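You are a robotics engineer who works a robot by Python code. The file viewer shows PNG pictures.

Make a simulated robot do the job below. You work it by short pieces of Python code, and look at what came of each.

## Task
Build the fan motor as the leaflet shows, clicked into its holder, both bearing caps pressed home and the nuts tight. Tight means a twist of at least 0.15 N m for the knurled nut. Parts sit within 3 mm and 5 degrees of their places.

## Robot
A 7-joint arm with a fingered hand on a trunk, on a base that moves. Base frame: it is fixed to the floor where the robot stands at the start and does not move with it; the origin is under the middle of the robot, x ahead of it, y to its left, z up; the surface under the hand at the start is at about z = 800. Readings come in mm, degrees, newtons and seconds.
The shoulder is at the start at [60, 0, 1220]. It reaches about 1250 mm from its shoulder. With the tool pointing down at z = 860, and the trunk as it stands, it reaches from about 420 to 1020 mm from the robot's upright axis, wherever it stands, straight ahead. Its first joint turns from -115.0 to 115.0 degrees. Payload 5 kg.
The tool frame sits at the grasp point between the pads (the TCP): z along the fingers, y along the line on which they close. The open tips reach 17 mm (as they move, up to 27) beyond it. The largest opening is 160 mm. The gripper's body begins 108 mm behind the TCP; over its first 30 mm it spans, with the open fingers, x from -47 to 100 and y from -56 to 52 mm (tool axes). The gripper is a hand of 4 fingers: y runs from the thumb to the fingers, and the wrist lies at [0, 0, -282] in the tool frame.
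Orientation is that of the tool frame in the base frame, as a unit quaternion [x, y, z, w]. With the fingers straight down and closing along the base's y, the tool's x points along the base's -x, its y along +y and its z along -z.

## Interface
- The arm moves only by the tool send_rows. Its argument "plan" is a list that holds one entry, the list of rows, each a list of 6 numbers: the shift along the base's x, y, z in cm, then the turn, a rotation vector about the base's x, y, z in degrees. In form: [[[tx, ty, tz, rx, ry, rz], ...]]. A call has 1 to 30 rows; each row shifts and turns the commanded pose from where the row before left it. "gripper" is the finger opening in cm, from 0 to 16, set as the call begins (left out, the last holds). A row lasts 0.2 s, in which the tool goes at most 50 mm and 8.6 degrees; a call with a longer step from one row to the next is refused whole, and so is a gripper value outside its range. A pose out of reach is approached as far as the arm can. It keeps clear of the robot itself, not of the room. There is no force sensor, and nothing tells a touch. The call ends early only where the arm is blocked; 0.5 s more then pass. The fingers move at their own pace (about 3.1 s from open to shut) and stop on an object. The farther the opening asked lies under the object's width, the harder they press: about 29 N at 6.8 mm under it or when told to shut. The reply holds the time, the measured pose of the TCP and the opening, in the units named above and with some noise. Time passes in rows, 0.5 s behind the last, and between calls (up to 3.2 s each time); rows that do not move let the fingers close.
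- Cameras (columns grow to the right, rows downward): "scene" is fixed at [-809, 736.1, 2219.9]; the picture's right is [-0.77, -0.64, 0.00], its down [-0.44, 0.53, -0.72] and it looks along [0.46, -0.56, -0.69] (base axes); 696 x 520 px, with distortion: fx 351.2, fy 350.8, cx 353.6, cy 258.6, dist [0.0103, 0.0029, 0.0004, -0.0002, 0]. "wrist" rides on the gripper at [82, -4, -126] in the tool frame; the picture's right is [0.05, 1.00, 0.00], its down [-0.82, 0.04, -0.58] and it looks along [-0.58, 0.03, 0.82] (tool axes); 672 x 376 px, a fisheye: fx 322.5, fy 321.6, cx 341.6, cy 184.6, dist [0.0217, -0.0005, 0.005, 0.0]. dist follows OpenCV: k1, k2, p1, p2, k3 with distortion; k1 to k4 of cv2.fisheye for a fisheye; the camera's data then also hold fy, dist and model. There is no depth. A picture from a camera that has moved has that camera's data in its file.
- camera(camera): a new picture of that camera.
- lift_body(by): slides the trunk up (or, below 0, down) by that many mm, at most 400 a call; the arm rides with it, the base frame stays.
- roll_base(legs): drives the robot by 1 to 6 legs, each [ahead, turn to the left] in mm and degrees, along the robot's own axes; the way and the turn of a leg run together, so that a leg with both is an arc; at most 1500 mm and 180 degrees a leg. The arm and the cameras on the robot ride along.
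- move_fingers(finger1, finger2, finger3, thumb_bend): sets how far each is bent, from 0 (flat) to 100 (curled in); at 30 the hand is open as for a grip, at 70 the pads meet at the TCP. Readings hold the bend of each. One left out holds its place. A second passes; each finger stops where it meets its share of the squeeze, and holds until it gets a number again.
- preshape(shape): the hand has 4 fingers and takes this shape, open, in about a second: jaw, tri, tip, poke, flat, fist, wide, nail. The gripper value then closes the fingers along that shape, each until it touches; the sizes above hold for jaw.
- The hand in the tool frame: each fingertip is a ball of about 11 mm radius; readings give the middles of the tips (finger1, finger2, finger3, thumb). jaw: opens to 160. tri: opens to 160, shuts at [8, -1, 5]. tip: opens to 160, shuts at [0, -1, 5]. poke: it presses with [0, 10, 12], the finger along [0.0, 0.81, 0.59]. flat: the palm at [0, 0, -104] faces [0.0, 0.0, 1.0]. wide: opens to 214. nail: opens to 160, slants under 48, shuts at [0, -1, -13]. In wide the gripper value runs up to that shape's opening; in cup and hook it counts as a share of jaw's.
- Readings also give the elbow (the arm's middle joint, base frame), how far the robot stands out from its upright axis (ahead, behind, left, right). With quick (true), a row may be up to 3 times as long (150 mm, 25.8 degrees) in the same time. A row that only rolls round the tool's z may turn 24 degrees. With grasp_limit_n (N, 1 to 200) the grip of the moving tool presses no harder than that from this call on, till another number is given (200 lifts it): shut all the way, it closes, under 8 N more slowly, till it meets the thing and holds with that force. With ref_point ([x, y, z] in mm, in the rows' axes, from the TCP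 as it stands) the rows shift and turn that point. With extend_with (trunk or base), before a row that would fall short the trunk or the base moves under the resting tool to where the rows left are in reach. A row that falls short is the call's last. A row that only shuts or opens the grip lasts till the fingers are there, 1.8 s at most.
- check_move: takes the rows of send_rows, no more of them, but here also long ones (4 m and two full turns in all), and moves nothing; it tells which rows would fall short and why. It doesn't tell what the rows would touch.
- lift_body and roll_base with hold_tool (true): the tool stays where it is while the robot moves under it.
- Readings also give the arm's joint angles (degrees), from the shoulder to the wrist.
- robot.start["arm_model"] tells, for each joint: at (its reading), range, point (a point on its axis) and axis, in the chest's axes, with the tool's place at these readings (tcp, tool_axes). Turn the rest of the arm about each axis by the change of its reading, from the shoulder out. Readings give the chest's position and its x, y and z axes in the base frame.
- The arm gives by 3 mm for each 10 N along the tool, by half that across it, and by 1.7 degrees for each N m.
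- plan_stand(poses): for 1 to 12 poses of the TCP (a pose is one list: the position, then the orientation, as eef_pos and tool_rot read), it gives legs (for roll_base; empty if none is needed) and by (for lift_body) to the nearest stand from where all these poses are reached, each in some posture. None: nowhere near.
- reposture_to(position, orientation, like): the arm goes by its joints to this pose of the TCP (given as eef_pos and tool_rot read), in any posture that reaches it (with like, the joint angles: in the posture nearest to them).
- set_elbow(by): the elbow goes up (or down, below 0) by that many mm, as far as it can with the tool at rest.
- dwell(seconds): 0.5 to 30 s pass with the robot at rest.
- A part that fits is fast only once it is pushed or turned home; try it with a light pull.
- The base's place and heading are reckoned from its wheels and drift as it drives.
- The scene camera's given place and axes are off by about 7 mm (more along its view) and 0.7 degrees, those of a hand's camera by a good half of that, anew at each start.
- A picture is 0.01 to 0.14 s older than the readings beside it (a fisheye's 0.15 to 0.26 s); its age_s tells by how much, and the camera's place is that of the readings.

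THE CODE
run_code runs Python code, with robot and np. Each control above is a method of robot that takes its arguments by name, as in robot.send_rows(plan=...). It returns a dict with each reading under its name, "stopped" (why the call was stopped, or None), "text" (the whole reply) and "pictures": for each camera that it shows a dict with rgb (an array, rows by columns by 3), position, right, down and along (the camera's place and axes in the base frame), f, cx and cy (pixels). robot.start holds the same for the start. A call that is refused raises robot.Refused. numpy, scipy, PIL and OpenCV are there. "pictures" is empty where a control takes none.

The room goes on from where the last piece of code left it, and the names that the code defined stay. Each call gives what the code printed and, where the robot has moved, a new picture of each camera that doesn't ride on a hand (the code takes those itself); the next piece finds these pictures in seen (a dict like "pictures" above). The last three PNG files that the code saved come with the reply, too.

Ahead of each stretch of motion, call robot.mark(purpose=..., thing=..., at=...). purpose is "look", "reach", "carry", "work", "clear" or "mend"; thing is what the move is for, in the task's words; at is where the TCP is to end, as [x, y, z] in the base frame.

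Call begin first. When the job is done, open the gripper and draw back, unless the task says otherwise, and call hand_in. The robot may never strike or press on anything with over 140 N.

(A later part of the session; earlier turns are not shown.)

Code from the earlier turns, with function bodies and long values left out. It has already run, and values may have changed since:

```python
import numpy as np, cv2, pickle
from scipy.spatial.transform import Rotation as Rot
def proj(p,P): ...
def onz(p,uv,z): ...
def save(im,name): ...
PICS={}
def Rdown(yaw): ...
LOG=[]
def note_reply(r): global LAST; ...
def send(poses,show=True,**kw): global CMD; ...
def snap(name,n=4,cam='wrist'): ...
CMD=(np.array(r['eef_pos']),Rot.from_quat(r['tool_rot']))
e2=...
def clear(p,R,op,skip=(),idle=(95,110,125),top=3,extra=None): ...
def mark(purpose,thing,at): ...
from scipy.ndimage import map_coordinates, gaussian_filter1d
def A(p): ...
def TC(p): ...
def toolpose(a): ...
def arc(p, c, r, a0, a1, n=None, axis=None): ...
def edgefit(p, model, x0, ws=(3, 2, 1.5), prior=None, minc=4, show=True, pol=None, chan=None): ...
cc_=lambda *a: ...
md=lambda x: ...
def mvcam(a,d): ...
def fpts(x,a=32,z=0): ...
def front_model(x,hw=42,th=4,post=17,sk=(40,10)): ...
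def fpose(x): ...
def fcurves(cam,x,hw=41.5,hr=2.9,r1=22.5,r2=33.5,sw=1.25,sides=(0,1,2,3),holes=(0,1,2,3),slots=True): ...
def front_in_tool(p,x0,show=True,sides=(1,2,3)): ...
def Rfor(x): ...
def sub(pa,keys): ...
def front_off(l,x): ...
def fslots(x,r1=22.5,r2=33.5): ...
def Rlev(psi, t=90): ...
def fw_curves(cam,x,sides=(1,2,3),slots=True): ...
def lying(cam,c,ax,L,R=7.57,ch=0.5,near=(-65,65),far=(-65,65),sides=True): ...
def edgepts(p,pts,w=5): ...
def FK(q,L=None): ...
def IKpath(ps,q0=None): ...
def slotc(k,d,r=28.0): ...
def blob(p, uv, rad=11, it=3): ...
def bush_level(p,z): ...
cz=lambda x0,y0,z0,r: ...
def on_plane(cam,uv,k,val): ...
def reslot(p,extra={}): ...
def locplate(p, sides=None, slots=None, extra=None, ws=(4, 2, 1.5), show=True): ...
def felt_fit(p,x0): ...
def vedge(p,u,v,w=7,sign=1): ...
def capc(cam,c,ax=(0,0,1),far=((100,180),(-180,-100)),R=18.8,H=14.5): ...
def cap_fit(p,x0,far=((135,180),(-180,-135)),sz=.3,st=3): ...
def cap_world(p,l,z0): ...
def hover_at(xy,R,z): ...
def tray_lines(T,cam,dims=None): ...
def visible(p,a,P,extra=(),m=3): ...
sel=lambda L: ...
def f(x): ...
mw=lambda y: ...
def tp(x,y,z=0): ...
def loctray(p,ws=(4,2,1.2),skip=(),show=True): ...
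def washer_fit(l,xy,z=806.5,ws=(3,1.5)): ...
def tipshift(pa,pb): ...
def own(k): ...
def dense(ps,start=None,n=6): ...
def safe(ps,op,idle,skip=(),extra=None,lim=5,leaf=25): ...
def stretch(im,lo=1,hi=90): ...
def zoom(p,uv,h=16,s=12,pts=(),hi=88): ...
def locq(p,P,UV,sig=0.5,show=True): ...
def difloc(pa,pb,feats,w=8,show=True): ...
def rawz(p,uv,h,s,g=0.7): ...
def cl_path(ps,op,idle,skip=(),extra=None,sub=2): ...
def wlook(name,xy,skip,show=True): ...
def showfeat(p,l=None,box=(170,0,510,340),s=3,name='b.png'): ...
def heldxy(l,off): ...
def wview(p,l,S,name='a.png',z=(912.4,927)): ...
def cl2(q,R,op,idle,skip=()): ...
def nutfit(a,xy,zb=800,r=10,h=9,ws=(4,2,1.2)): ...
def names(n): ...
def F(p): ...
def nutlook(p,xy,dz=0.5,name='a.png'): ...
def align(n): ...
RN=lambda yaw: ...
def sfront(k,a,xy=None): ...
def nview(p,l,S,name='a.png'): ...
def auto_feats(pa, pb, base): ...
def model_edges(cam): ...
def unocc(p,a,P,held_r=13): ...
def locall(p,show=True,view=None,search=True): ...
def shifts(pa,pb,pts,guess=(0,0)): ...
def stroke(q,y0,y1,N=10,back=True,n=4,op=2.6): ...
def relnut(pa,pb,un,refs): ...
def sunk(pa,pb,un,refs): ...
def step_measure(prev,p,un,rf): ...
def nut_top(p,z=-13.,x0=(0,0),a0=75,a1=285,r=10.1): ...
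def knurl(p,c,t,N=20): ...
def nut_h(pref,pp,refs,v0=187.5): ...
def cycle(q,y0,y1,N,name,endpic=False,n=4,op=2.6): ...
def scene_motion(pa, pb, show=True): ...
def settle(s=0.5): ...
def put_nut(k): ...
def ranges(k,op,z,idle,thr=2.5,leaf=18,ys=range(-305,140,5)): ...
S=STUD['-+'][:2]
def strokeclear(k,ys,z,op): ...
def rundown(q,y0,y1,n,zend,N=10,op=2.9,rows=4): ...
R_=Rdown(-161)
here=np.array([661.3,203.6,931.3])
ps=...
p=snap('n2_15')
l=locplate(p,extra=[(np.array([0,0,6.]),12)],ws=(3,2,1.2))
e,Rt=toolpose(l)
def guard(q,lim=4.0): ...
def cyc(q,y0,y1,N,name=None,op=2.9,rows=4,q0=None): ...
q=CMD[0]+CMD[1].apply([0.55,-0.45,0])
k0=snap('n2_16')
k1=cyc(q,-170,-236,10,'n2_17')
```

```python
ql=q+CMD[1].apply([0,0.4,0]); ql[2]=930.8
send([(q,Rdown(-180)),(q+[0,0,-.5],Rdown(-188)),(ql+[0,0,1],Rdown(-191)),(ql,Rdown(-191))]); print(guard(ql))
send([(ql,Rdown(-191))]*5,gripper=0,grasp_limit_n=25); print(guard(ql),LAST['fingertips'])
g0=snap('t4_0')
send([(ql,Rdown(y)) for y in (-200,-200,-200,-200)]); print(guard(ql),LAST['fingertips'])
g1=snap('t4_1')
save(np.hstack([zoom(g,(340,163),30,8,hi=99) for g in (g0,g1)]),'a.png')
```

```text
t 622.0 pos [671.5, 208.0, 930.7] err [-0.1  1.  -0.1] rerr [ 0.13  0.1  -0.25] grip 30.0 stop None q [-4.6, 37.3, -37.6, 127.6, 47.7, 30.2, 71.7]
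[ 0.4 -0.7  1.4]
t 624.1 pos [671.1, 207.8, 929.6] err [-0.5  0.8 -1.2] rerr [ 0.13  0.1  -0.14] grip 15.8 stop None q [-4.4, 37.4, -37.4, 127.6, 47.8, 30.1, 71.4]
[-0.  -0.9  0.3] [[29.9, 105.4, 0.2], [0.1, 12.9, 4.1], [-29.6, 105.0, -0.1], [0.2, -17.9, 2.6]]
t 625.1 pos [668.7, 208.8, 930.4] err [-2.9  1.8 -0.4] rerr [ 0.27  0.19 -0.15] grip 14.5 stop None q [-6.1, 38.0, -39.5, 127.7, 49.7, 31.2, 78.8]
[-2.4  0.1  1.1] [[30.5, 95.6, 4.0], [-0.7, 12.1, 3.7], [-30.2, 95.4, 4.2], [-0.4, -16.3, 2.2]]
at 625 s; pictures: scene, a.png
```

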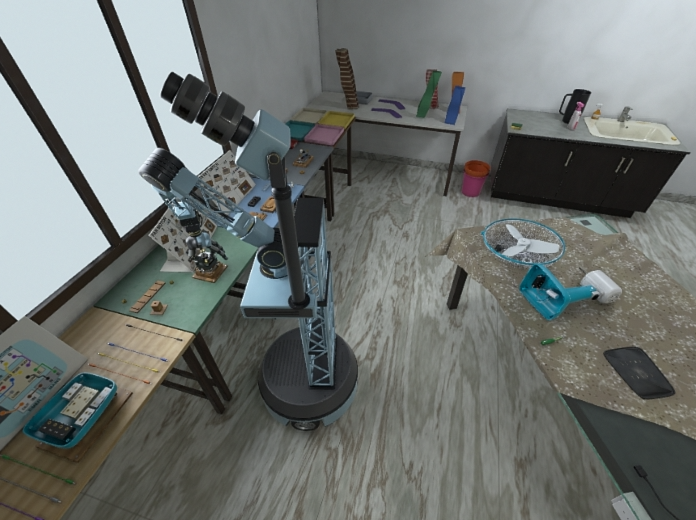

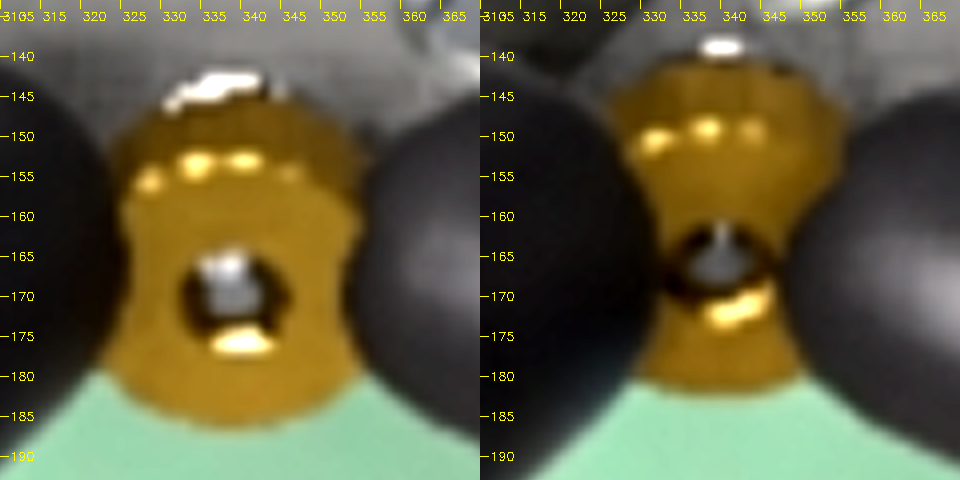

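```python
send([(ql,Rdown(-200))]*4,gripper=2.9); print(guard(ql))
o=snap('t4_open'); d=scene_motion(g1,o)
send([(ql,Rdown(y)) for y in (-187,-187,-187,-187)]); print(guard(ql))
k0=snap('t5_0')
def twist(ql,y0,y1,N,name,nclose=2):
    send([(ql,Rdown(y)) for y in [y0]*nclose+[y0+(y1-y0)*0.8,y1]],gripper=0,grasp_limit_n=N,show=False)
    er=(np.array(LAST['eef_pos'])-ql-[-0.5,1.7,-1.5]).round(1); print('twist: grip',LAST['grip_width'],'err',er,LAST['fingertips'][1],LAST['fingertips'][3])
    e=snap(name+'e',n=2)
    send([(ql,Rdown(y)) for y in [y1,(y0+y1)/2,y0,y0,y0,y0]],gripper=2.9,show=False); print(guard(ql))
    return e,snap(name)
e1,k1=twist(ql,-187,-214,200,'t5_1')
save(np.hstack([zoom(g,(340,163),28,7,hi=99) for g in (k0,e1,k1)]),'a.png')
```

```text
t 627.1 pos [672.1, 208.9, 929.0] err [ 0.5  1.9 -1.8] rerr [ 0.27  0.19 -0.04] grip 30.3 stop None q [-6.0, 38.2, -39.3, 127.6, 49.9, 31.1, 78.6]
[ 1.   0.2 -0.3]
n 173 med res 0.15 shift [ 1.67  0.36 -0.62] turn [-0.23   0.006  0.014]
t 628.4 pos [669.3, 208.7, 928.8] err [-2.3  1.7 -2. ] rerr [0.36 0.21 0.35] grip 30.6 stop None q [-3.3, 36.9, -35.9, 127.8, 46.9, 29.4, 67.8]
[-1.8 -0.  -0.5]
twist: grip 13.6 err [-8.9  8.1 -0.4] [-0.5, 10.0, 2.5] [0.2, -10.4, -0.1]
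[-1.6 -0.5 -1.2]
at 633 s; pictures: scene, a.png
```

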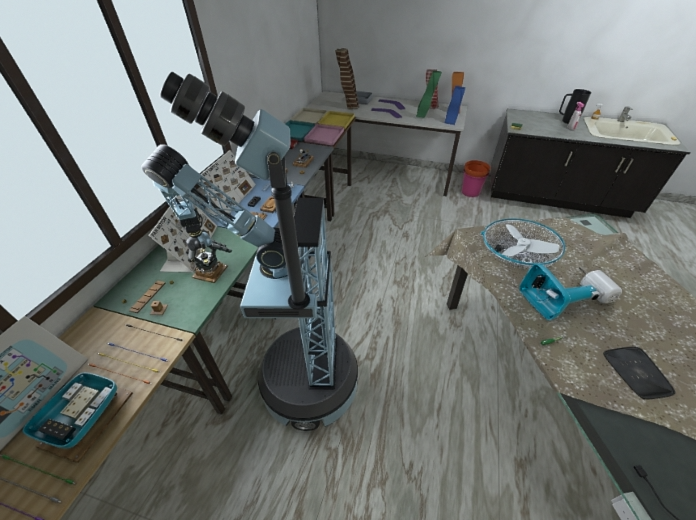

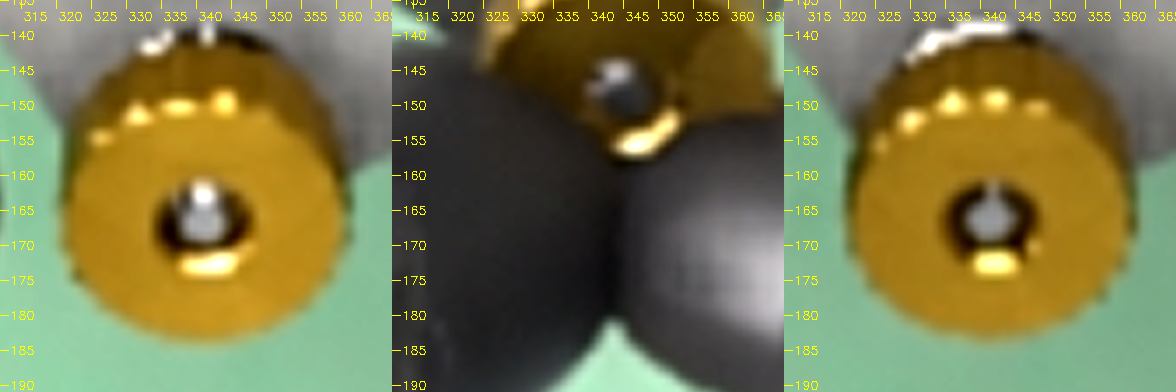

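```python
ql=ql+Rdown(-195).apply([1.2,0.4,0])
send([(ql,Rdown(-187))]*4); print(guard(ql))
k1b=snap('t5_1b')
e2,k2=twist(ql,-187,-214,25,'t5_2')
save(np.hstack([zoom(g,(340,163),28,7,hi=99) for g in (k1b,e2,k2)]),'a.png')
```

```text
t 634.2 pos [668.1, 210.2, 928.4] err [-4.6  3.9 -2.4] rerr [ 0.25  0.33 -0.11] grip 29.7 stop None q [-3.2, 37.0, -36.0, 127.7, 46.4, 29.6, 68.6]
Traceback (most recent call last):
  File "code337", line 3, in <module>
    send([(ql,Rdown(-187))]*4); print(guard(ql))
                                      ~~~~~^^^^
  File "code334", line 4, in guard
    assert not LAST['stopped'] and np.hypot(*er[:2])<lim and er[2]<4,('off',er.round(1),LAST['stopped'])
           ^^^^^^^^^^^^^^^^^^^^^^^^^^^^^^^^^^^^^^^^^^^^^^^^^^^^^^^^^
AssertionError: ('off', array([-4.1,  2.2, -0.9]), None)
at 634 s; pictures: scene
```

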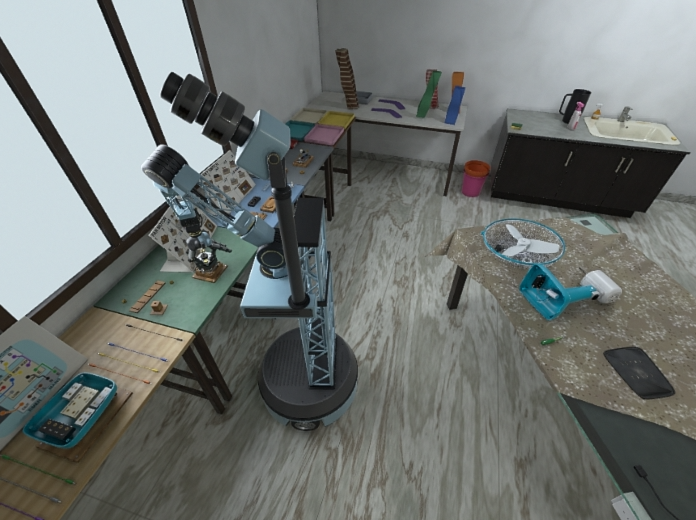

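```python
q2=q.copy(); q2[2]=933.6
send([(ql+Rdown(-195).apply([-3,0,0]),Rdown(-189)),(ql+Rdown(-195).apply([-3,0,0])+[0,0,3],Rdown(-189)),(q2+[0,0,.6],Rdown(-186)),(q2,Rdown(-183)),(q2,Rdown(-183)),(q2,Rdown(-183)),(q2,Rdown(-183))]); print(guard(q2))
k1b=snap('t5_1b')
l=locplate(k1b,extra=[(np.array([0,0,6.]),12)],ws=(3,2,1.2)); e,Rt=toolpose(l); print('tcp',e.round(1),'stud in tool',Rt.inv().apply(np.r_[S,927.3]-e).round(2))
save(zoom(k1b,(340,163),40,8,hi=99),'a.png')
```

```text
t 639.2 pos [671.7, 209.5, 932.1] err [ 0.1  2.1 -1.5] rerr [ 0.11 -0.    0.25] grip 28.7 stop None q [-2.9, 36.3, -35.3, 127.7, 45.0, 29.2, 65.6]
[0.6 0.4 0. ]
fit [-0.47  1.1   0.52 -0.07 -0.03  0.01] sd [0.08 0.09 0.17 0.15 0.15 0.06] used 88/89 rms 0.33
tcp [670.9 209.9 932.3] stud in tool [-0.07  0.3   5.04]
at 639 s; pictures: scene, a.png
```

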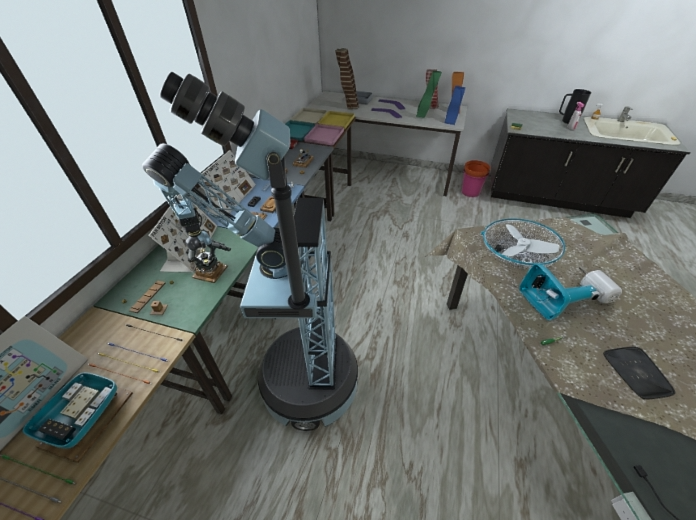

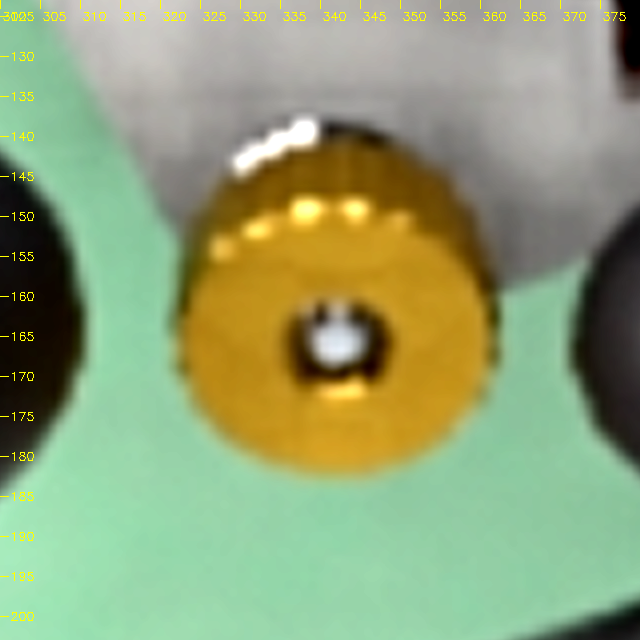

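```python
def twist(qq,y0,y1,N,name,nclose=2,op=2.9):
    send([(qq,Rdown(y)) for y in [y0]*nclose+[(y0+y1)/2,y1]],gripper=0,grasp_limit_n=N,show=False)
    er=(np.array(LAST['eef_pos'])-qq-[-0.5,1.7,-1.5]).round(1); print('twist: grip',LAST['grip_width'],'err',er,LAST['fingertips'][1],LAST['fingertips'][3])
    e=snap(name+'e',n=2)
    send([(qq,Rdown(y)) for y in [y1,(y0+y1)/2,y0,y0,y0,y0]],gripper=op,show=False); print(guard(qq))
    return e,snap(name)
e2,k2=twist(q2,-183,-223,25,'t5_2')
save(np.hstack([zoom(g,(340,163),28,7,hi=99) for g in (k1b,e2,k2)]),'a.png')
```

```text
twist: grip 14.5 err [-1.4  1.  -1.3] [0.2, 15.4, 5.5] [0.0, -17.5, 2.8]
Traceback (most recent call last):
  File "code339", line 8, in <module>
    e2,k2=twist(q2,-183,-223,25,'t5_2')
          ~~~~~^^^^^^^^^^^^^^^^^^^^^^^^
  File "code339", line 6, in twist
    send([(qq,Rdown(y)) for y in [y1,(y0+y1)/2,y0,y0,y0,y0]],gripper=op,show=False); print(guard(qq))
                                                                                           ~~~~~^^^^
  File "code334", line 4, in guard
    assert not LAST['stopped'] and np.hypot(*er[:2])<lim and er[2]<4,('off',er.round(1),LAST['stopped'])
           ^^^^^^^^^^^^^^^^^^^^^^^^^^^^^^^^^^^^^^^^^^^^^^^^^^^^^^^^^
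AssertionError: ('off', array([-3.9, -1.5, -0.5]), None)
at 644 s; pictures: scene
```

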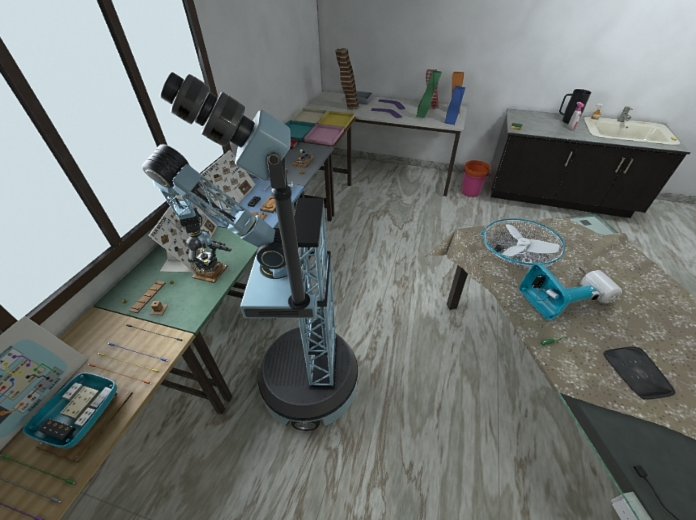

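```python
q2[2]=935.0
send([(q2+[-2.5,0,-.7],Rdown(-183)),(q2+[-2.5,0,.5],Rdown(-183)),(q2+[0,0,.3],Rdown(-183))]+[(q2,Rdown(-183))]*3); print(guard(q2))
k2=snap('t5_2'); e2=PICS['t5_2e']
save(np.hstack([zoom(g,(340,163),28,7,hi=99) for g in (k1b,e2,k2)]),'a.png')
```

```text
t 644.9 pos [670.5, 208.8, 933.1] err [-1.1  1.4 -1.9] rerr [0.01 0.34 0.14] grip 29.0 stop None q [-3.4, 36.3, -36.1, 127.6, 45.1, 29.7, 65.8]
[-0.6 -0.3 -0.4]
at 645 s; pictures: scene, a.png
```

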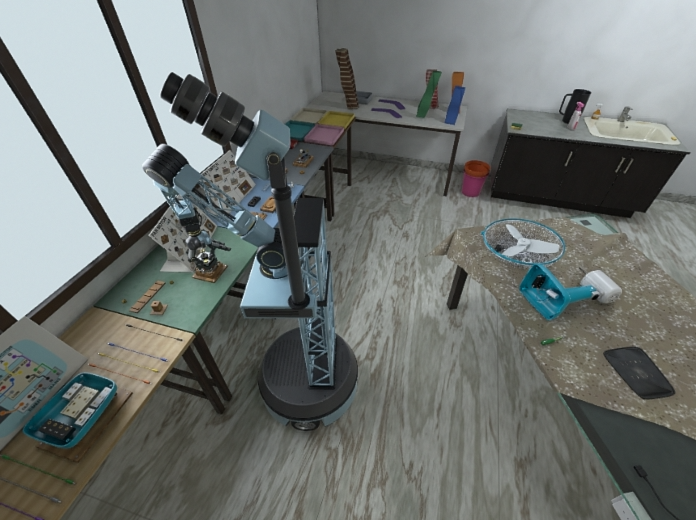

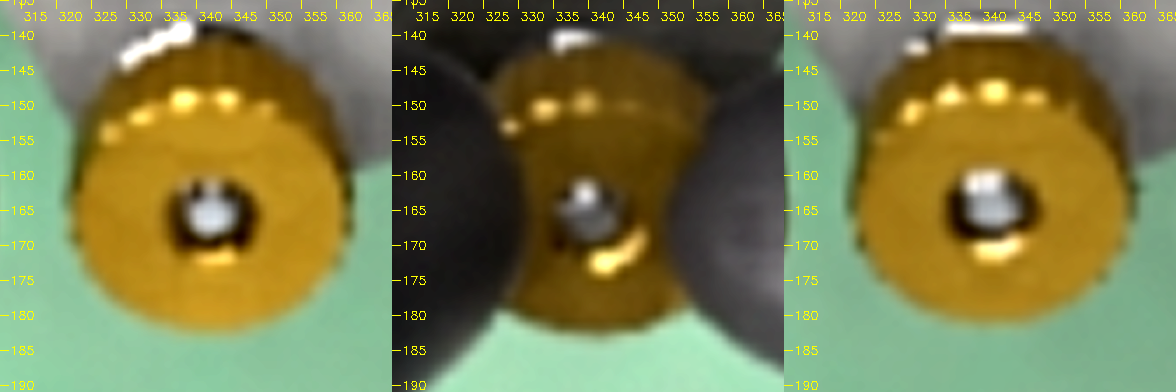

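```python
def tw(qq,y0,y1,N,name,op=2.9,up=1.6,n=None):
    n=n or int(np.ceil(abs(y1-y0)/23)); ys=np.linspace(y0,y1,n+1); hi=qq+[0,0,up]
    pre=[(qq,Rdown(y0))] if abs(CMD[0][2]-qq[2])>.2 else []
    send(pre+[(qq,Rdown(y)) for y in [y0]+list(ys)],gripper=0,grasp_limit_n=N,show=False)
    er=(np.array(LAST['eef_pos'])-qq-[-0.5,1.7,-1.5]).round(1); f=LAST['fingertips']
    print('t',LAST['t'],'twist: tips apart %.1f'%(f[1][1]-f[3][1]),'err',er,end=' ')
    send([(qq,Rdown(y1)),(hi,Rdown(y1))]+[(hi,Rdown(y)) for y in list(ys[::-1][1:])+[y0]*3],gripper=op,show=False); print(guard(hi))
    assert np.hypot(*er[:2])<6,'slid off'
    return snap(name)
def strip(ks,uv=(341,160),h=24,s=7): save(np.hstack([zoom(g,uv,h,s,hi=99) for g in ks]),'a.png')
ql=np.r_[q2[:2],933.4]
k3=tw(ql,-183,-229,25,'t5_3')
k4=tw(ql,-183,-222,25,'t5_4')
strip([k2,k3,k4])
```

```text
t 646.6 twist: tips apart 30.7 err [-0.6 -1.   0.6] [-1.2 -0.6 -1.7]
t 650.7 twist: tips apart 26.6 err [-4.7  3.5  0.9] [-0.5 -1.2 -1.6]
at 653 s; pictures: scene, a.png
```

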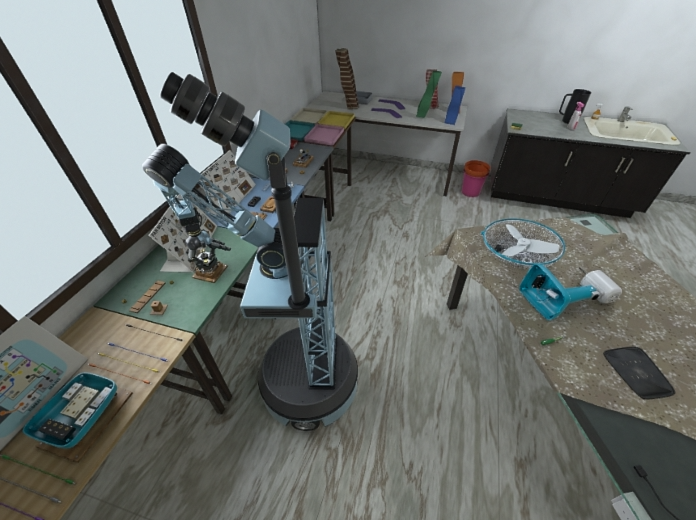

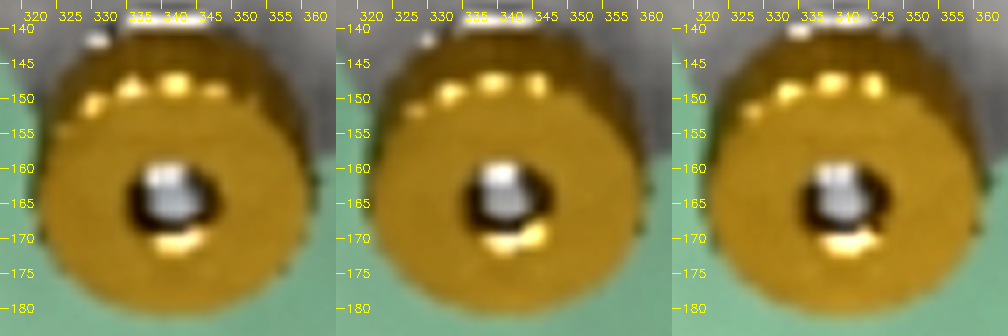

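```python
from scipy.ndimage import gaussian_filter
def face(p,z=5.,R=10.5,n=85):
    t=TC(p); m=lambda y:[arc(t,[y[0],y[1],z],9.65,75,285,40)]
    g=np.sqrt(p['rgb'].astype(np.float32)*255)@np.array([.3,.3,-.9]); gm=np.hypot(*np.gradient(gaussian_filter1d(gaussian_filter1d(g,.8,0),.8,1)))
    y0=max(((map_coordinates(gm,(proj(t,m((x,y))[0])-.5).T[::-1],order=1).mean(),x,y) for x in np.arange(-4,4.1,.5) for y in np.arange(-3,4.1,.5)))[1:]
    c=edgefit(t,m,np.array(y0),ws=(1.6,1.2),chan=[.3,.3,-.9],minc=2,show=False)
    s=np.linspace(-R,R,n); Y,X=np.meshgrid(s,-s); P=np.stack([c[0]+X.ravel(),c[1]+Y.ravel(),0*X.ravel()+z],1)
    im=map_coordinates(p['rgb'][...,:2].astype(float).mean(2),(proj(t,P)-.5).T[::-1],order=3).reshape(n,n)
    r=np.hypot(X,Y); mk=(r>4.4)&(r<8.3)
    Am=np.stack([np.ones(mk.sum()),X[mk],Y[mk],r[mk],r[mk]**2],1); co=np.linalg.lstsq(Am,im[mk],rcond=None)[0]; res=np.zeros_like(im); res[mk]=im[mk]-Am@co
    return res,mk,c
k4b=snap('t5_4b',n=16)
L=[PICS[k] for k in ('n2_0','n2_16','n2_17','t5_0','t5_1','t5_1b','t5_2','t5_3','t5_4','t5_4b')]
ims=[]
for g in L:
    res,mk,c=face(g); print(g['name'],c.round(1),res[mk].std().round(2))
    ims.append(cv2.resize(np.clip(128+res*28,0,255).astype(np.uint8),None,fx=3,fy=3,interpolation=cv2.INTER_CUBIC))
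save(np.dstack([np.vstack([np.hstack(ims[:5]),np.hstack(ims[5:])])]*3),'a.png')
```

```text
n2_0 [-2.  0.] 5.14
n2_16 [-0.2 -0.6] 6.62
n2_17 [-0.7  0.1] 5.04
t5_0 [-1.6  0.2] 3.83
t5_1 [-1.3  0.3] 4.39
t5_1b [-0.7  0.6] 4.05
t5_2 [0.1 0.4] 6.44
t5_3 [0.2 0.1] 6.67
t5_4 [0.1 0.2] 6.62
t5_4b [0.1 0.2] 6.84
at 653 s; pictures: a.png
```

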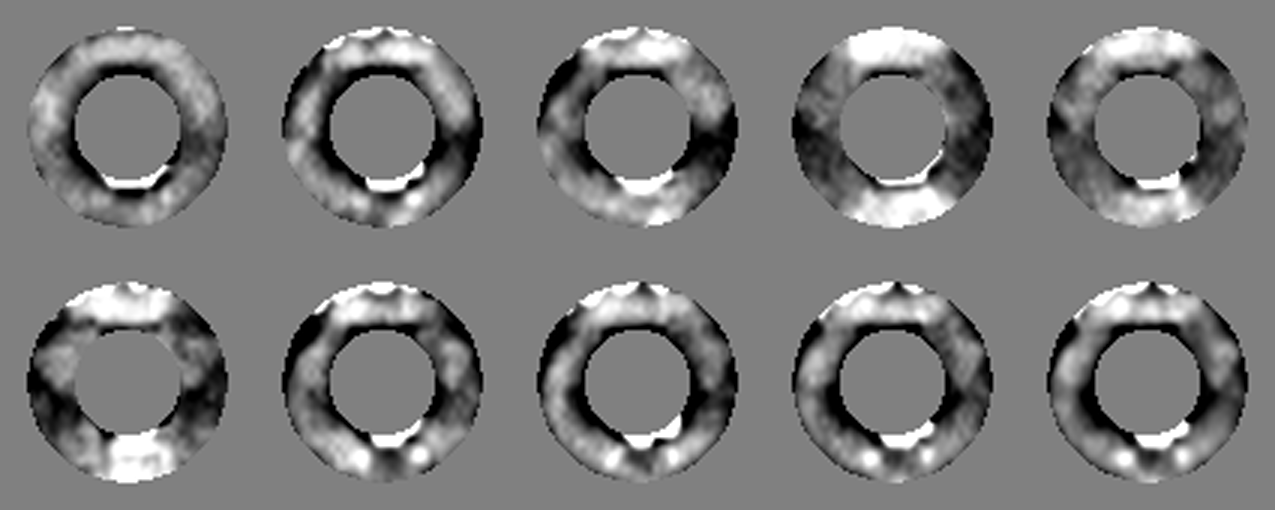

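```python
ql=np.r_[q2[:2],933.9]
k5=tw(ql,-183,-213,25,'t5_5',up=1.3)
k6=tw(ql,-183,-235,25,'t5_6',up=1.3)
strip([k4,k5,k6])
```

```text
t 654.5 twist: tips apart 30.2 err [ 0.  -0.2 -0.2] [-1.   0.3 -0.8]
t 658.7 twist: tips apart 17.6 err [-2.7 -2.1  5.1] Traceback (most recent call last):
  File "code343", line 4, in <module>
    k6=tw(ql,-183,-235,25,'t5_6',up=1.3)
  File "code341", line 8, in tw
    send([(qq,Rdown(y1)),(hi,Rdown(y1))]+[(hi,Rdown(y)) for y in list(ys[::-1][1:])+[y0]*3],gripper=op,show=False); print(guard(hi))
                                                                                                                          ~~~~~^^^^
  File "code334", line 4, in guard
    assert not LAST['stopped'] and np.hypot(*er[:2])<lim and er[2]<4,('off',er.round(1),LAST['stopped'])
           ^^^^^^^^^^^^^^^^^^^^^^^^^^^^^^^^^^^^^^^^^^^^^^^^^^^^^^^^^
AssertionError: ('off', array([-0.1, -0.2,  4.8]), None)
at 662 s; pictures: scene
```

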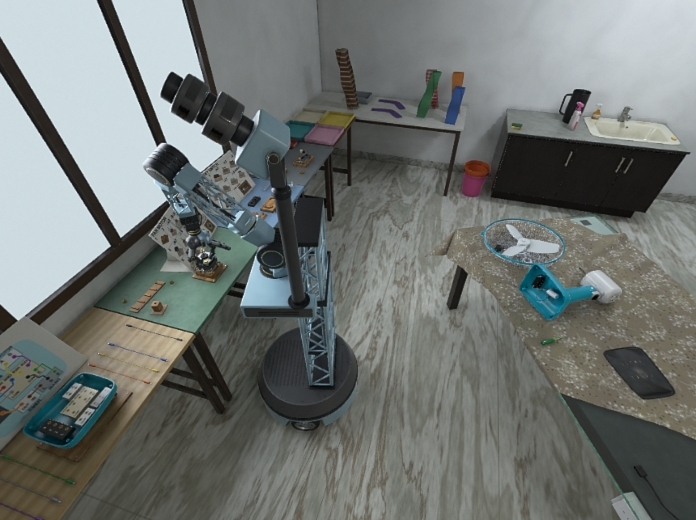

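```python
k6=snap('t5_6'); print(LAST['text'][:600]); print(CMD[0])
for r in LOG[-4:]: print(r['t'],r['eef_pos'],r['grip_width'],r['text'][-300:] if r['stopped'] else '', [k for k in r if k not in LOG[0]])
showfeat(k6); strip([k4,k5,k6])
```

```text
t: 661.6
eef_pos: [671.0, 208.9, 938.5]
tool_rot: [1.0, -0.028, 0.0, -0.003]
grip_width: 28.7
shape: tip
bend: [3.0, 63.0, 2.0, 63.0]
fingertips: [[29.6, 121.1, -12.4], [-0.5, 24.8, 6.9], [-30.2, 123.9, -14.5], [0.3, -27.3, 3.7]]
joint angles: [-3.5, 35.7, -36.4, 127.8, 45.1, 29.8, 65.7]
elbow: [428.2, 294.8, 1607.6]
joints allow a turn about the tool's z of: [130.0, -340.0]
trunk travel left (down, up): [-576.0, 414.0]
robot x, y, heading: [139.3, 45.0, 40.5]
stands out: [593.0, 310.0, 350.0, 355.0]
chest position: [137.6, 50.3, 1221.1]
chest axes: [[0.7553, 0.6553, -0.0001], [-0.6553, 0.7553
[671.56060655 207.41039654 935.2       ]
654.5 [671.1, 208.9, 932.2] 12.1  ["joints allow a turn about the tool's z of"]
657.0 [670.1, 209.4, 932.9] 28.3  ["joints allow a turn about the tool's z of"]
658.7 [668.4, 207.0, 937.5] 12.2  ["joints allow a turn about the tool's z of"]
661.6 [671.0, 208.9, 938.5] 28.7  ["joints allow a turn about the tool's z of"]
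at 662 s; pictures: b.png, a.png
```

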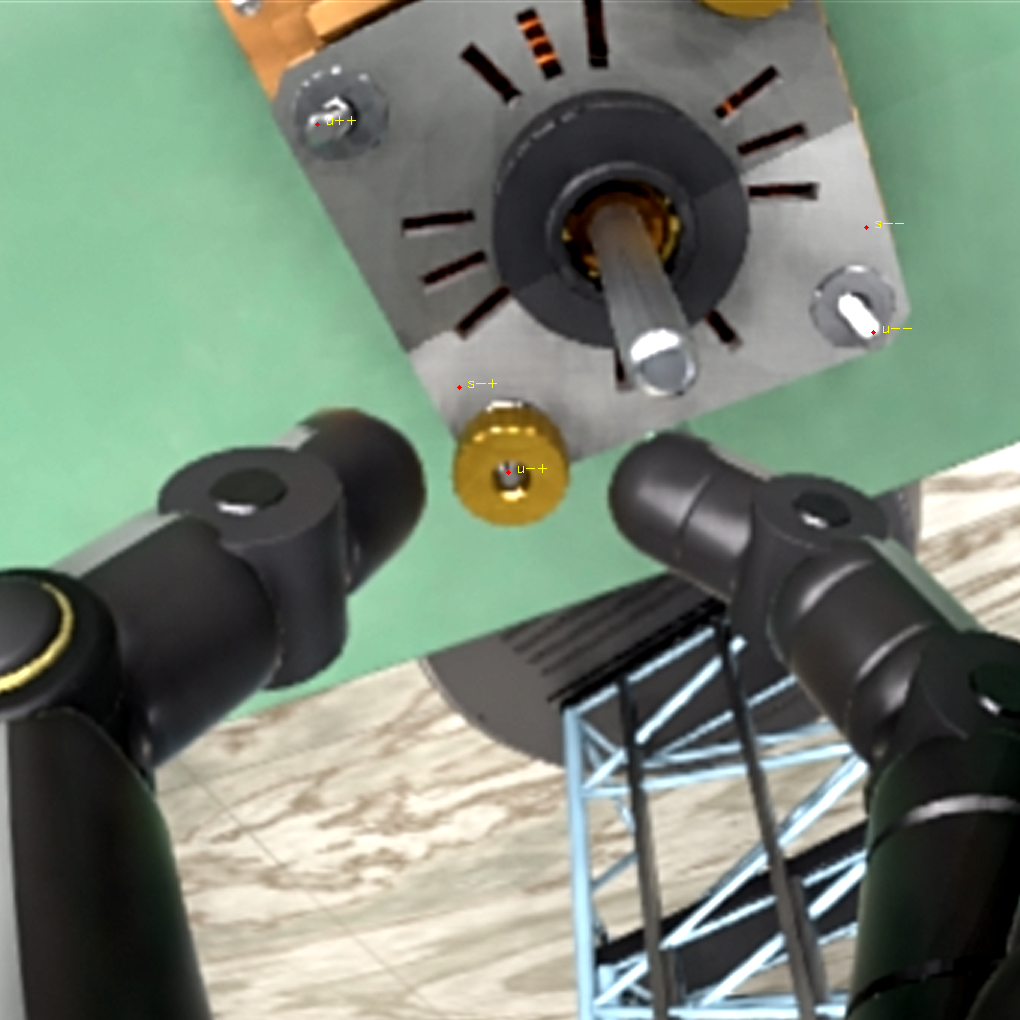

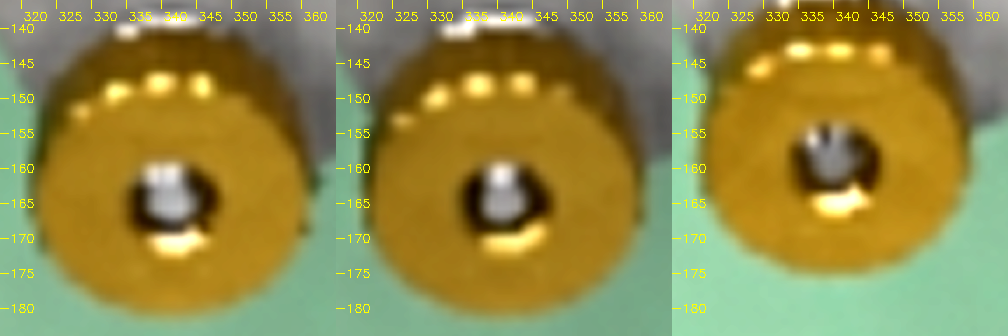

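```python
CMD=(CMD[0]+[0,0,5.0],CMD[1]); q2=CMD[0].copy()
def phase(p,z=5.,show=False):
    t=TC(p); g=np.sqrt(p['rgb'].astype(np.float32)*255)@np.array([.3,.3,-.9])
    m=lambda y:[arc(t,[y[0],y[1],z],9.65,85,275,40)]
    gm=np.hypot(*np.gradient(gaussian_filter1d(gaussian_filter1d(g,.8,0),.8,1)))
    y0=max(((map_coordinates(gm,(proj(t,m((x,y))[0])-.5).T[::-1],order=1).mean(),x,y) for x in np.arange(-5,6.1,.5) for y in np.arange(-3,4.1,.5)))[1:]
    c=edgefit(t,m,np.array(y0),ws=(1.6,1.2),chan=[.3,.3,-.9],minc=2,show=False)
    an=np.radians(np.linspace(-50,50,201)); I=p['rgb'].astype(float).sum(2)
    s=np.max([map_coordinates(I,(proj(t,np.stack([c[0]+rr*np.cos(an),c[1]+rr*np.sin(an),0*an+z],1))-.5).T[::-1],order=3) for rr in np.arange(8.0,10.6,.3)],0)
    s=(s-gaussian_filter1d(s,16))*np.hanning(len(s)); a=(s*np.exp(-20j*an)).sum()
    return round(float(-np.degrees(np.angle(a))/20%18),1),c.round(1)
for k,z in (('n2_16',5),('n2_17',5),('t5_0',1.5),('t5_1',1.5),('t5_1b',5),('t5_2',6),('t5_3',6),('t5_4',6),('t5_4b',6),('t5_5',6),('t5_6',11)): print(k,phase(PICS[k],z))
```

```text
n2_16 (9.3, array([-0.2, -0.6]))
n2_17 (10.6, array([-0.7,  0.1]))
t5_0 (6.6, array([1., 0.]))
t5_1 (0.5, array([1.3, 0.2]))
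t5_1b (4.8, array([-0.7,  0.6]))
t5_2 (17.1, array([-0.6,  0.4]))
t5_3 (11.5, array([-0.5,  0.2]))
t5_4 (11.8, array([-0.7,  0.2]))
t5_4b (11.7, array([-0.6,  0.3]))
t5_5 (6.2, array([-0.7, -0. ]))
t5_6 (1.0, array([-0.5, -0.3]))
at 662 s; pictures: none, as the robot has not moved
```

```python
def true_yaw(p):
    # yaw of the hand in the picture from the shield's slots and edges, searching widely (the picture may lag)
    a0=A(p); e,Rt=toolpose(a0); g=np.sqrt(p['rgb'].astype(np.float32).mean(2)*255); gm=np.minimum(np.hypot(*np.gradient(gaussian_filter1d(gaussian_filter1d(g,.8,0),.8,1))),12)
    L=[P[unocc(p,a0,P)] for P in model_edges(a0['position']) if P[0,2]>900]; PP=np.vstack([P for P in L if len(P)])
    def sc(d): return map_coordinates(gm,(proj(mvcam(a0,np.r_[d[:3],0,0,d[3]]),PP)-.5).T[::-1],order=1).mean()
    best=max(((sc(np.array([x,y,z,w])),x,y,z,w) for w in np.arange(-2,22,1.) for x in (-2,-1,0,1,2) for y in (-2,-1,0,1,2) for z in (-1,0,1)))
    from scipy.optimize import minimize
    r=minimize(lambda d:-sc(d),np.array(best[1:],float),method='Nelder-Mead',options=dict(initial_simplex=np.array(best[1:],float)+np.vstack([np.zeros(4),np.eye(4)*.5])))
    x=Rt.apply([1,0,0]); return (np.degrees(np.arctan2(x[1],x[0]))-180+r.x[3]-100)%-360+100
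def phase_at(p,uc,vc,z):
    t=TC(p); c=np.ravel(onz(t,np.array([uc,vc],float),z))
    an=np.radians(np.linspace(-50,50,201)); I=p['rgb'].astype(float).sum(2)
    s=np.max([map_coordinates(I,(proj(t,np.stack([c[0]+rr*np.cos(an),c[1]+rr*np.sin(an),0*an+z],1))-.5).T[::-1],order=3) for rr in np.arange(8.3,10.3,.3)],0)
    s=(s-gaussian_filter1d(s,16))*np.hanning(len(s)); a=(s*np.exp(-20j*an)).sum()
    return -np.degrees(np.angle(a))/20%18
for k,z,uv in (('n2_16',5,None),('n2_17',5,None),('t4_0',2,(339.3,170)),('t4_1',2.5,(340,166)),('t4_open',2,None),('t5_0',1.5,None),('t5_1',1.5,None),('t5_1b',5,None),('t5_2e',5,(340.8,166.5)),('t5_2',6,None),('t5_3',6,None),('t5_4',6,None),('t5_5',6,None),('t5_6',11,None)):
    pp=PICS[k]; ph=phase(pp,z)[0] if uv is None else phase_at(pp,*uv,z); yw=true_yaw(pp)
    print(k,'yaw %.1f phase %.1f world phase %.1f'%(yw,ph,(ph-yw)%18))
```

```text
n2_16 yaw -170.1 phase 9.3 world phase 17.4
n2_17 yaw -170.3 phase 10.6 world phase 0.9
t4_0 yaw -191.2 phase 2.6 world phase 13.7
t4_1 yaw -200.2 phase 11.4 world phase 13.7
t4_open yaw -200.3 phase 10.8 world phase 13.1
t5_0 yaw -186.7 phase 6.6 world phase 13.3
t5_1 yaw -187.2 phase 0.5 world phase 7.7
t5_1b yaw -182.8 phase 4.8 world phase 7.6
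t5_2e yaw -218.7 phase 13.7 world phase 16.3
t5_2 yaw -183.1 phase 17.1 world phase 2.2
t5_3 yaw -183.0 phase 11.5 world phase 14.5
t5_4 yaw -183.1 phase 11.8 world phase 14.9
t5_5 yaw -183.0 phase 6.2 world phase 9.2
t5_6 yaw -182.9 phase 1.0 world phase 3.9
at 662 s; pictures: none, as the robot has not moved
```

```python
def hole(p,guess):
    # centre of the nut's hole from its dark ring's left and right sides
    I=p['rgb'].astype(float); u0,v0=guess
    g=gaussian_filter(np.minimum(I[...,0]-I[...,2],np.percentile((I[...,0]-I[...,2])[int(v0)-10:int(v0)+10,int(u0)-10:int(u0)+10],70)),.6)
    an=np.radians(np.r_[-40:41:8,140:221:8])
    def sc(u,v): return (map_coordinates(g,[v-.5+6.3*np.sin(an),u-.5+7.4*np.cos(an)],order=1)-map_coordinates(g,[v-.5+4.2*np.sin(an),u-.5+5.0*np.cos(an)],order=1)).mean()
    return np.array(max(((sc(u,v),u,v) for u in np.arange(u0-5,u0+5,.2) for v in np.arange(v0-7,v0+7,.25)))[1:])
def wphase(p,yaw,z=5,guess=(341,165)):
    h=hole(p,guess); return round((phase_at(p,*h,z)-yaw)%18,1),h.round(1)
print([wphase(PICS[k],y,z,g) for k,y,z,g in (('t5_5',-183,6,(341,164)),('t5_6',-183,11,(341,160)),('t4_0',-191,2,(340,168)),('t4_1',-200,2,(340,166)))])
ql=np.r_[CMD[0][:2],934.0]; R_=Rdown(-183)
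send([(ql+[0,0,3],R_),(ql,R_),(ql,R_),(ql,R_),(ql,R_)]); print(guard(ql))
D=[snap('t6_0')]; print('open',wphase(D[-1],-183))
for N in (8,16,25):
    send([(ql,R_)]*5,gripper=0,grasp_limit_n=N,show=False); D.append(snap('t6_%d'%N)); f=LAST['fingertips']; print(N,wphase(D[-1],-183),'apart %.1f'%(f[1][1]-f[3][1]),guard(ql))
strip(D,(341,163),24,6)
```

```text
[(np.float64(8.2), array([341.2, 164.8])), (np.float64(2.1), array([340.8, 159. ])), (np.float64(12.0), array([339.8, 169.8])), (np.float64(1.3), array([338. , 166.2]))]
t 662.7 pos [671.7, 207.2, 933.1] err [ 0.1 -0.2 -0.9] rerr [ 0.34 -0.01 -0.44] grip 28.7 stop None q [-3.0, 36.2, -35.7, 127.8, 45.8, 29.3, 65.3]
[ 0.6 -1.9  0.6]
open (np.float64(2.9), array([340.4, 164.8]))
8 (np.float64(3.1), array([340. , 165.2])) apart 38.5 [-0.3 -1.6  0.8]
16 (np.float64(2.4), array([340.2, 165.2])) apart 36.6 [-0.4 -1.5  0.9]
25 (np.float64(0.5), array([340.8, 164.8])) apart 36.7 [-0.4 -1.3  1. ]
at 667 s; pictures: scene, a.png
```

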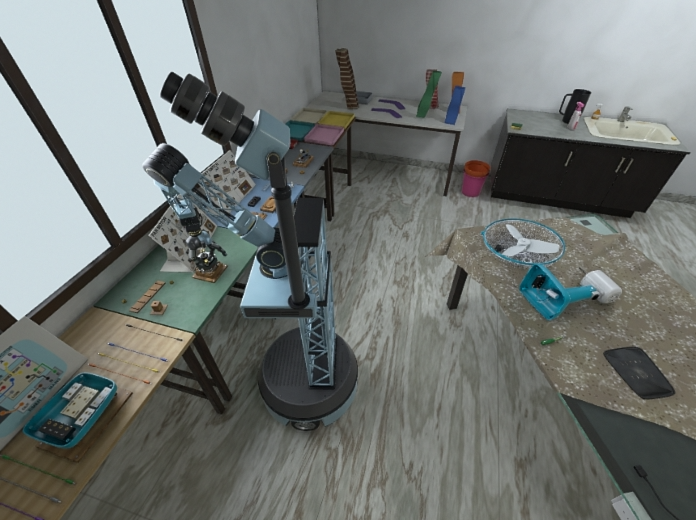

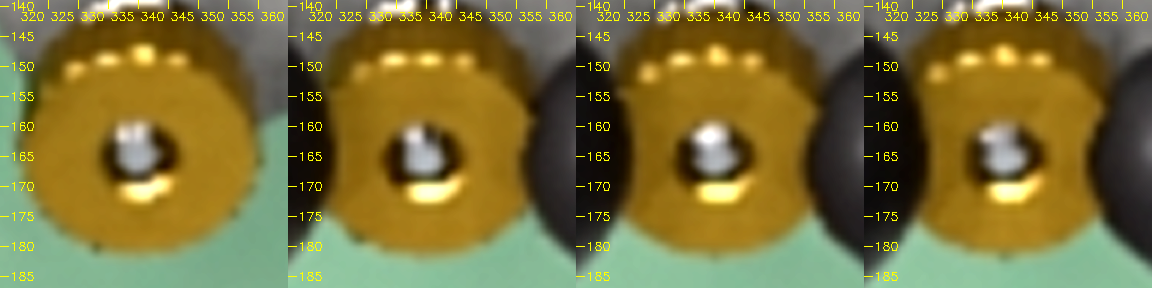

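```python
send([(ql,Rdown(y)) for y in (-196.5,-210,-210,-210,-210)]); f=LAST['fingertips']
d1=snap('t6_tw'); print('twisted',wphase(d1,-210),'apart %.1f'%(f[1][1]-f[3][1]),np.round(np.array(LAST['eef_pos'])-ql-[-0.5,1.7,-1.5],1))
send([(ql,Rdown(-210))]*4,gripper=2.9)
d2=snap('t6_op'); print('open',wphase(d2,-210),(phase(d2)[0]+210)%18); scene_motion(d1,d2)
strip([D[-1],d1,d2],(341,163),24,8)
```

```text
t 669.1 pos [670.5, 208.8, 942.1] err [-1.1  1.4  8.1] rerr [ 0.5   0.1  -0.49] grip 4.2 stop stopped in row 5: the arm was blocked; the commanded pose is now the measured one q [-8.5, 37.8, -42.7, 127.8, 50.8, 33.2, 88.2]
t: 669.1
eef_pos: [670.5, 208.8, 942.1]
tool_rot: [0.965, -0.263, -0.002, -0.004]
grip_width: 4.2
shape: tip
bend: [2.0, 70.0, 1.0, 70.0]
fingertips: [[29.8, 124.3, -14.4], [0.2, 12.2, 4.7], [-30.6, 124.5, -15.2], [-0.3, -12.3, 3.8]]
joint angles: [-8.5, 37.8, -42.7, 127.8, 50.8, 33.2, 88.2]
elbow: [421.7, 321.1, 1596.7]
joints allow a turn about the tool's z of: [100.0, -360.0]
trunk travel left (down, up): [-575.0, 415.0]
robot x, y, heading: [139.2, 44.9, 40.5]
stands out: [577.0, 310.0, 350.0, 350.0]
chest position: [137.4, 49.2, 1220.8]
chest axes: [[0.7555, 0.6552, 0.0006], [-0.6552, 0.7555, -0.0003], [-0.0006, -0.0002, 1.0]]
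stopped in row 5: the arm was blocked; the commanded pose is now the measured one
twisted (np.float64(12.9), array([345.2, 164.8])) apart 24.5 [-0.6 -0.3  9.6]
t 670.6 pos [671.1, 208.8, 938.6] err [-0.5  1.4  4.6] rerr [ 0.61  0.07 -0.38] grip 30.6 stop None q [-8.2, 38.0, -42.2, 127.8, 51.2, 32.8, 87.6]
open (np.float64(11.7), array([342.2, 158.2])) 8.699999999999989
n 165 med res 0.14 shift [-0.15  0.01 -1.62] turn [-0.049  0.109 -0.007]
at 671 s; pictures: scene, a.png
```

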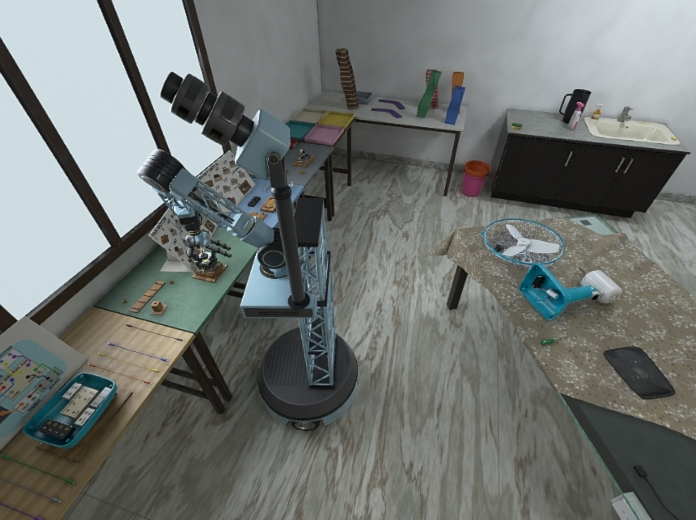

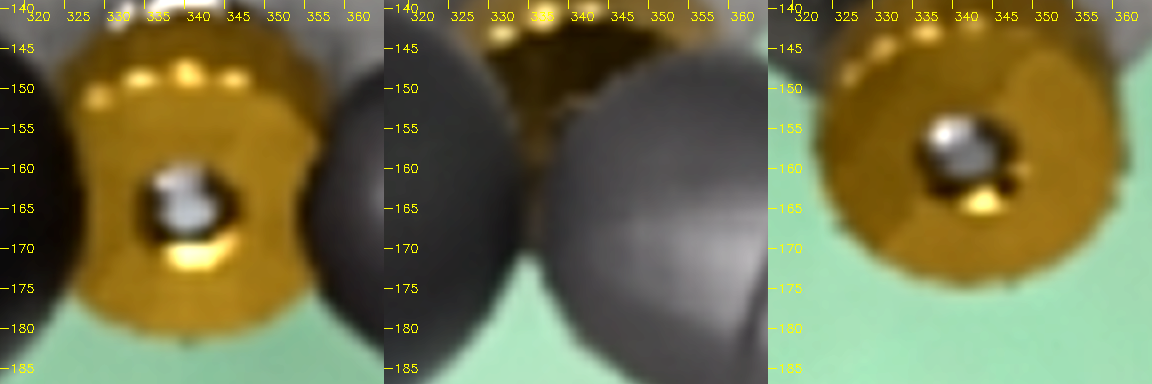

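```python
CMD=(np.array([671.6,207.1,940.2]),Rot.from_rotvec([0.4,0,-0.45],degrees=True)*Rdown(-210))
mark('mend','knurled nut',[671.5,207.5,914.5])
c=CMD[0].copy(); R_=Rdown(-200)
top=np.r_[c[:2],966]
print(clear(top,R_,160,idle=(95,125)),clear(top,R_,90,idle=(95,125)))
send([(c+[0,0,7],Rdown(-208)),(c+[0,0,18],Rdown(-204)),(top,R_)])
note_reply(robot.preshape(shape='nail')); SHAPE='nail'
zs_=[966,965,964,963,962,961,960,959,958,956,953,949,944,938,932,926,922,920,920,920,920]
ps=[(np.r_[c[:2],z],Rdown(-200+18*min(1,max(0,(i-8)/9)))) for i,z in enumerate(zs_)]
send(ps,gripper=2.7); print(guard(ps[-1][0]),LAST['fingertips'])
p=snap('t7_0')
l=locplate(p,extra=[(np.array([0,0,-6.]),12)],ws=(3,2,1.2)); e,Rt=toolpose(l); print('tcp',e.round(1),'stud in tool',Rt.inv().apply(np.r_[S,927.3]-e).round(2),(Rt*CMD[1].inv()).as_rotvec(degrees=True).round(2))
showfeat(p,l)
```

```text
[(49.9, 'stud0'), (52.4, 'fplate'), (57.0, 'stud3')] [(41.9, 'stud3'), (42.9, 'stud0'), (44.7, 'fplate')]
t 671.7 pos [671.4, 209.3, 963.9] err [-0.2  2.2 -2.1] rerr [-0.09  0.13 -0.04] grip 30.6 stop None q [-9.5, 35.1, -43.5, 127.5, 45.0, 34.1, 82.9]
t 679.3 pos [670.5, 210.2, 917.6] err [-1.1  3.1 -2.4] rerr [ 0.    0.11 -0.06] grip 27.7 stop None q [-1.5, 37.5, -33.5, 127.5, 46.2, 27.7, 63.9]
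[-0.6  1.4 -0.9] [[29.8, 124.3, -14.4], [-0.2, 24.6, -11.6], [-30.6, 124.5, -15.2], [1.1, -27.8, -14.0]]
fit [ 0.72  0.48  0.11  0.05 -0.1  -0.08] sd [0.06 0.06 0.17 0.12 0.18 0.05] used 85/91 rms 0.35
tcp [671.6 210.6 918.5] stud in tool [-0.75  1.05 -8.82] [-0.03  0.11 -0.08]
at 679 s; pictures: scene, b.png
```

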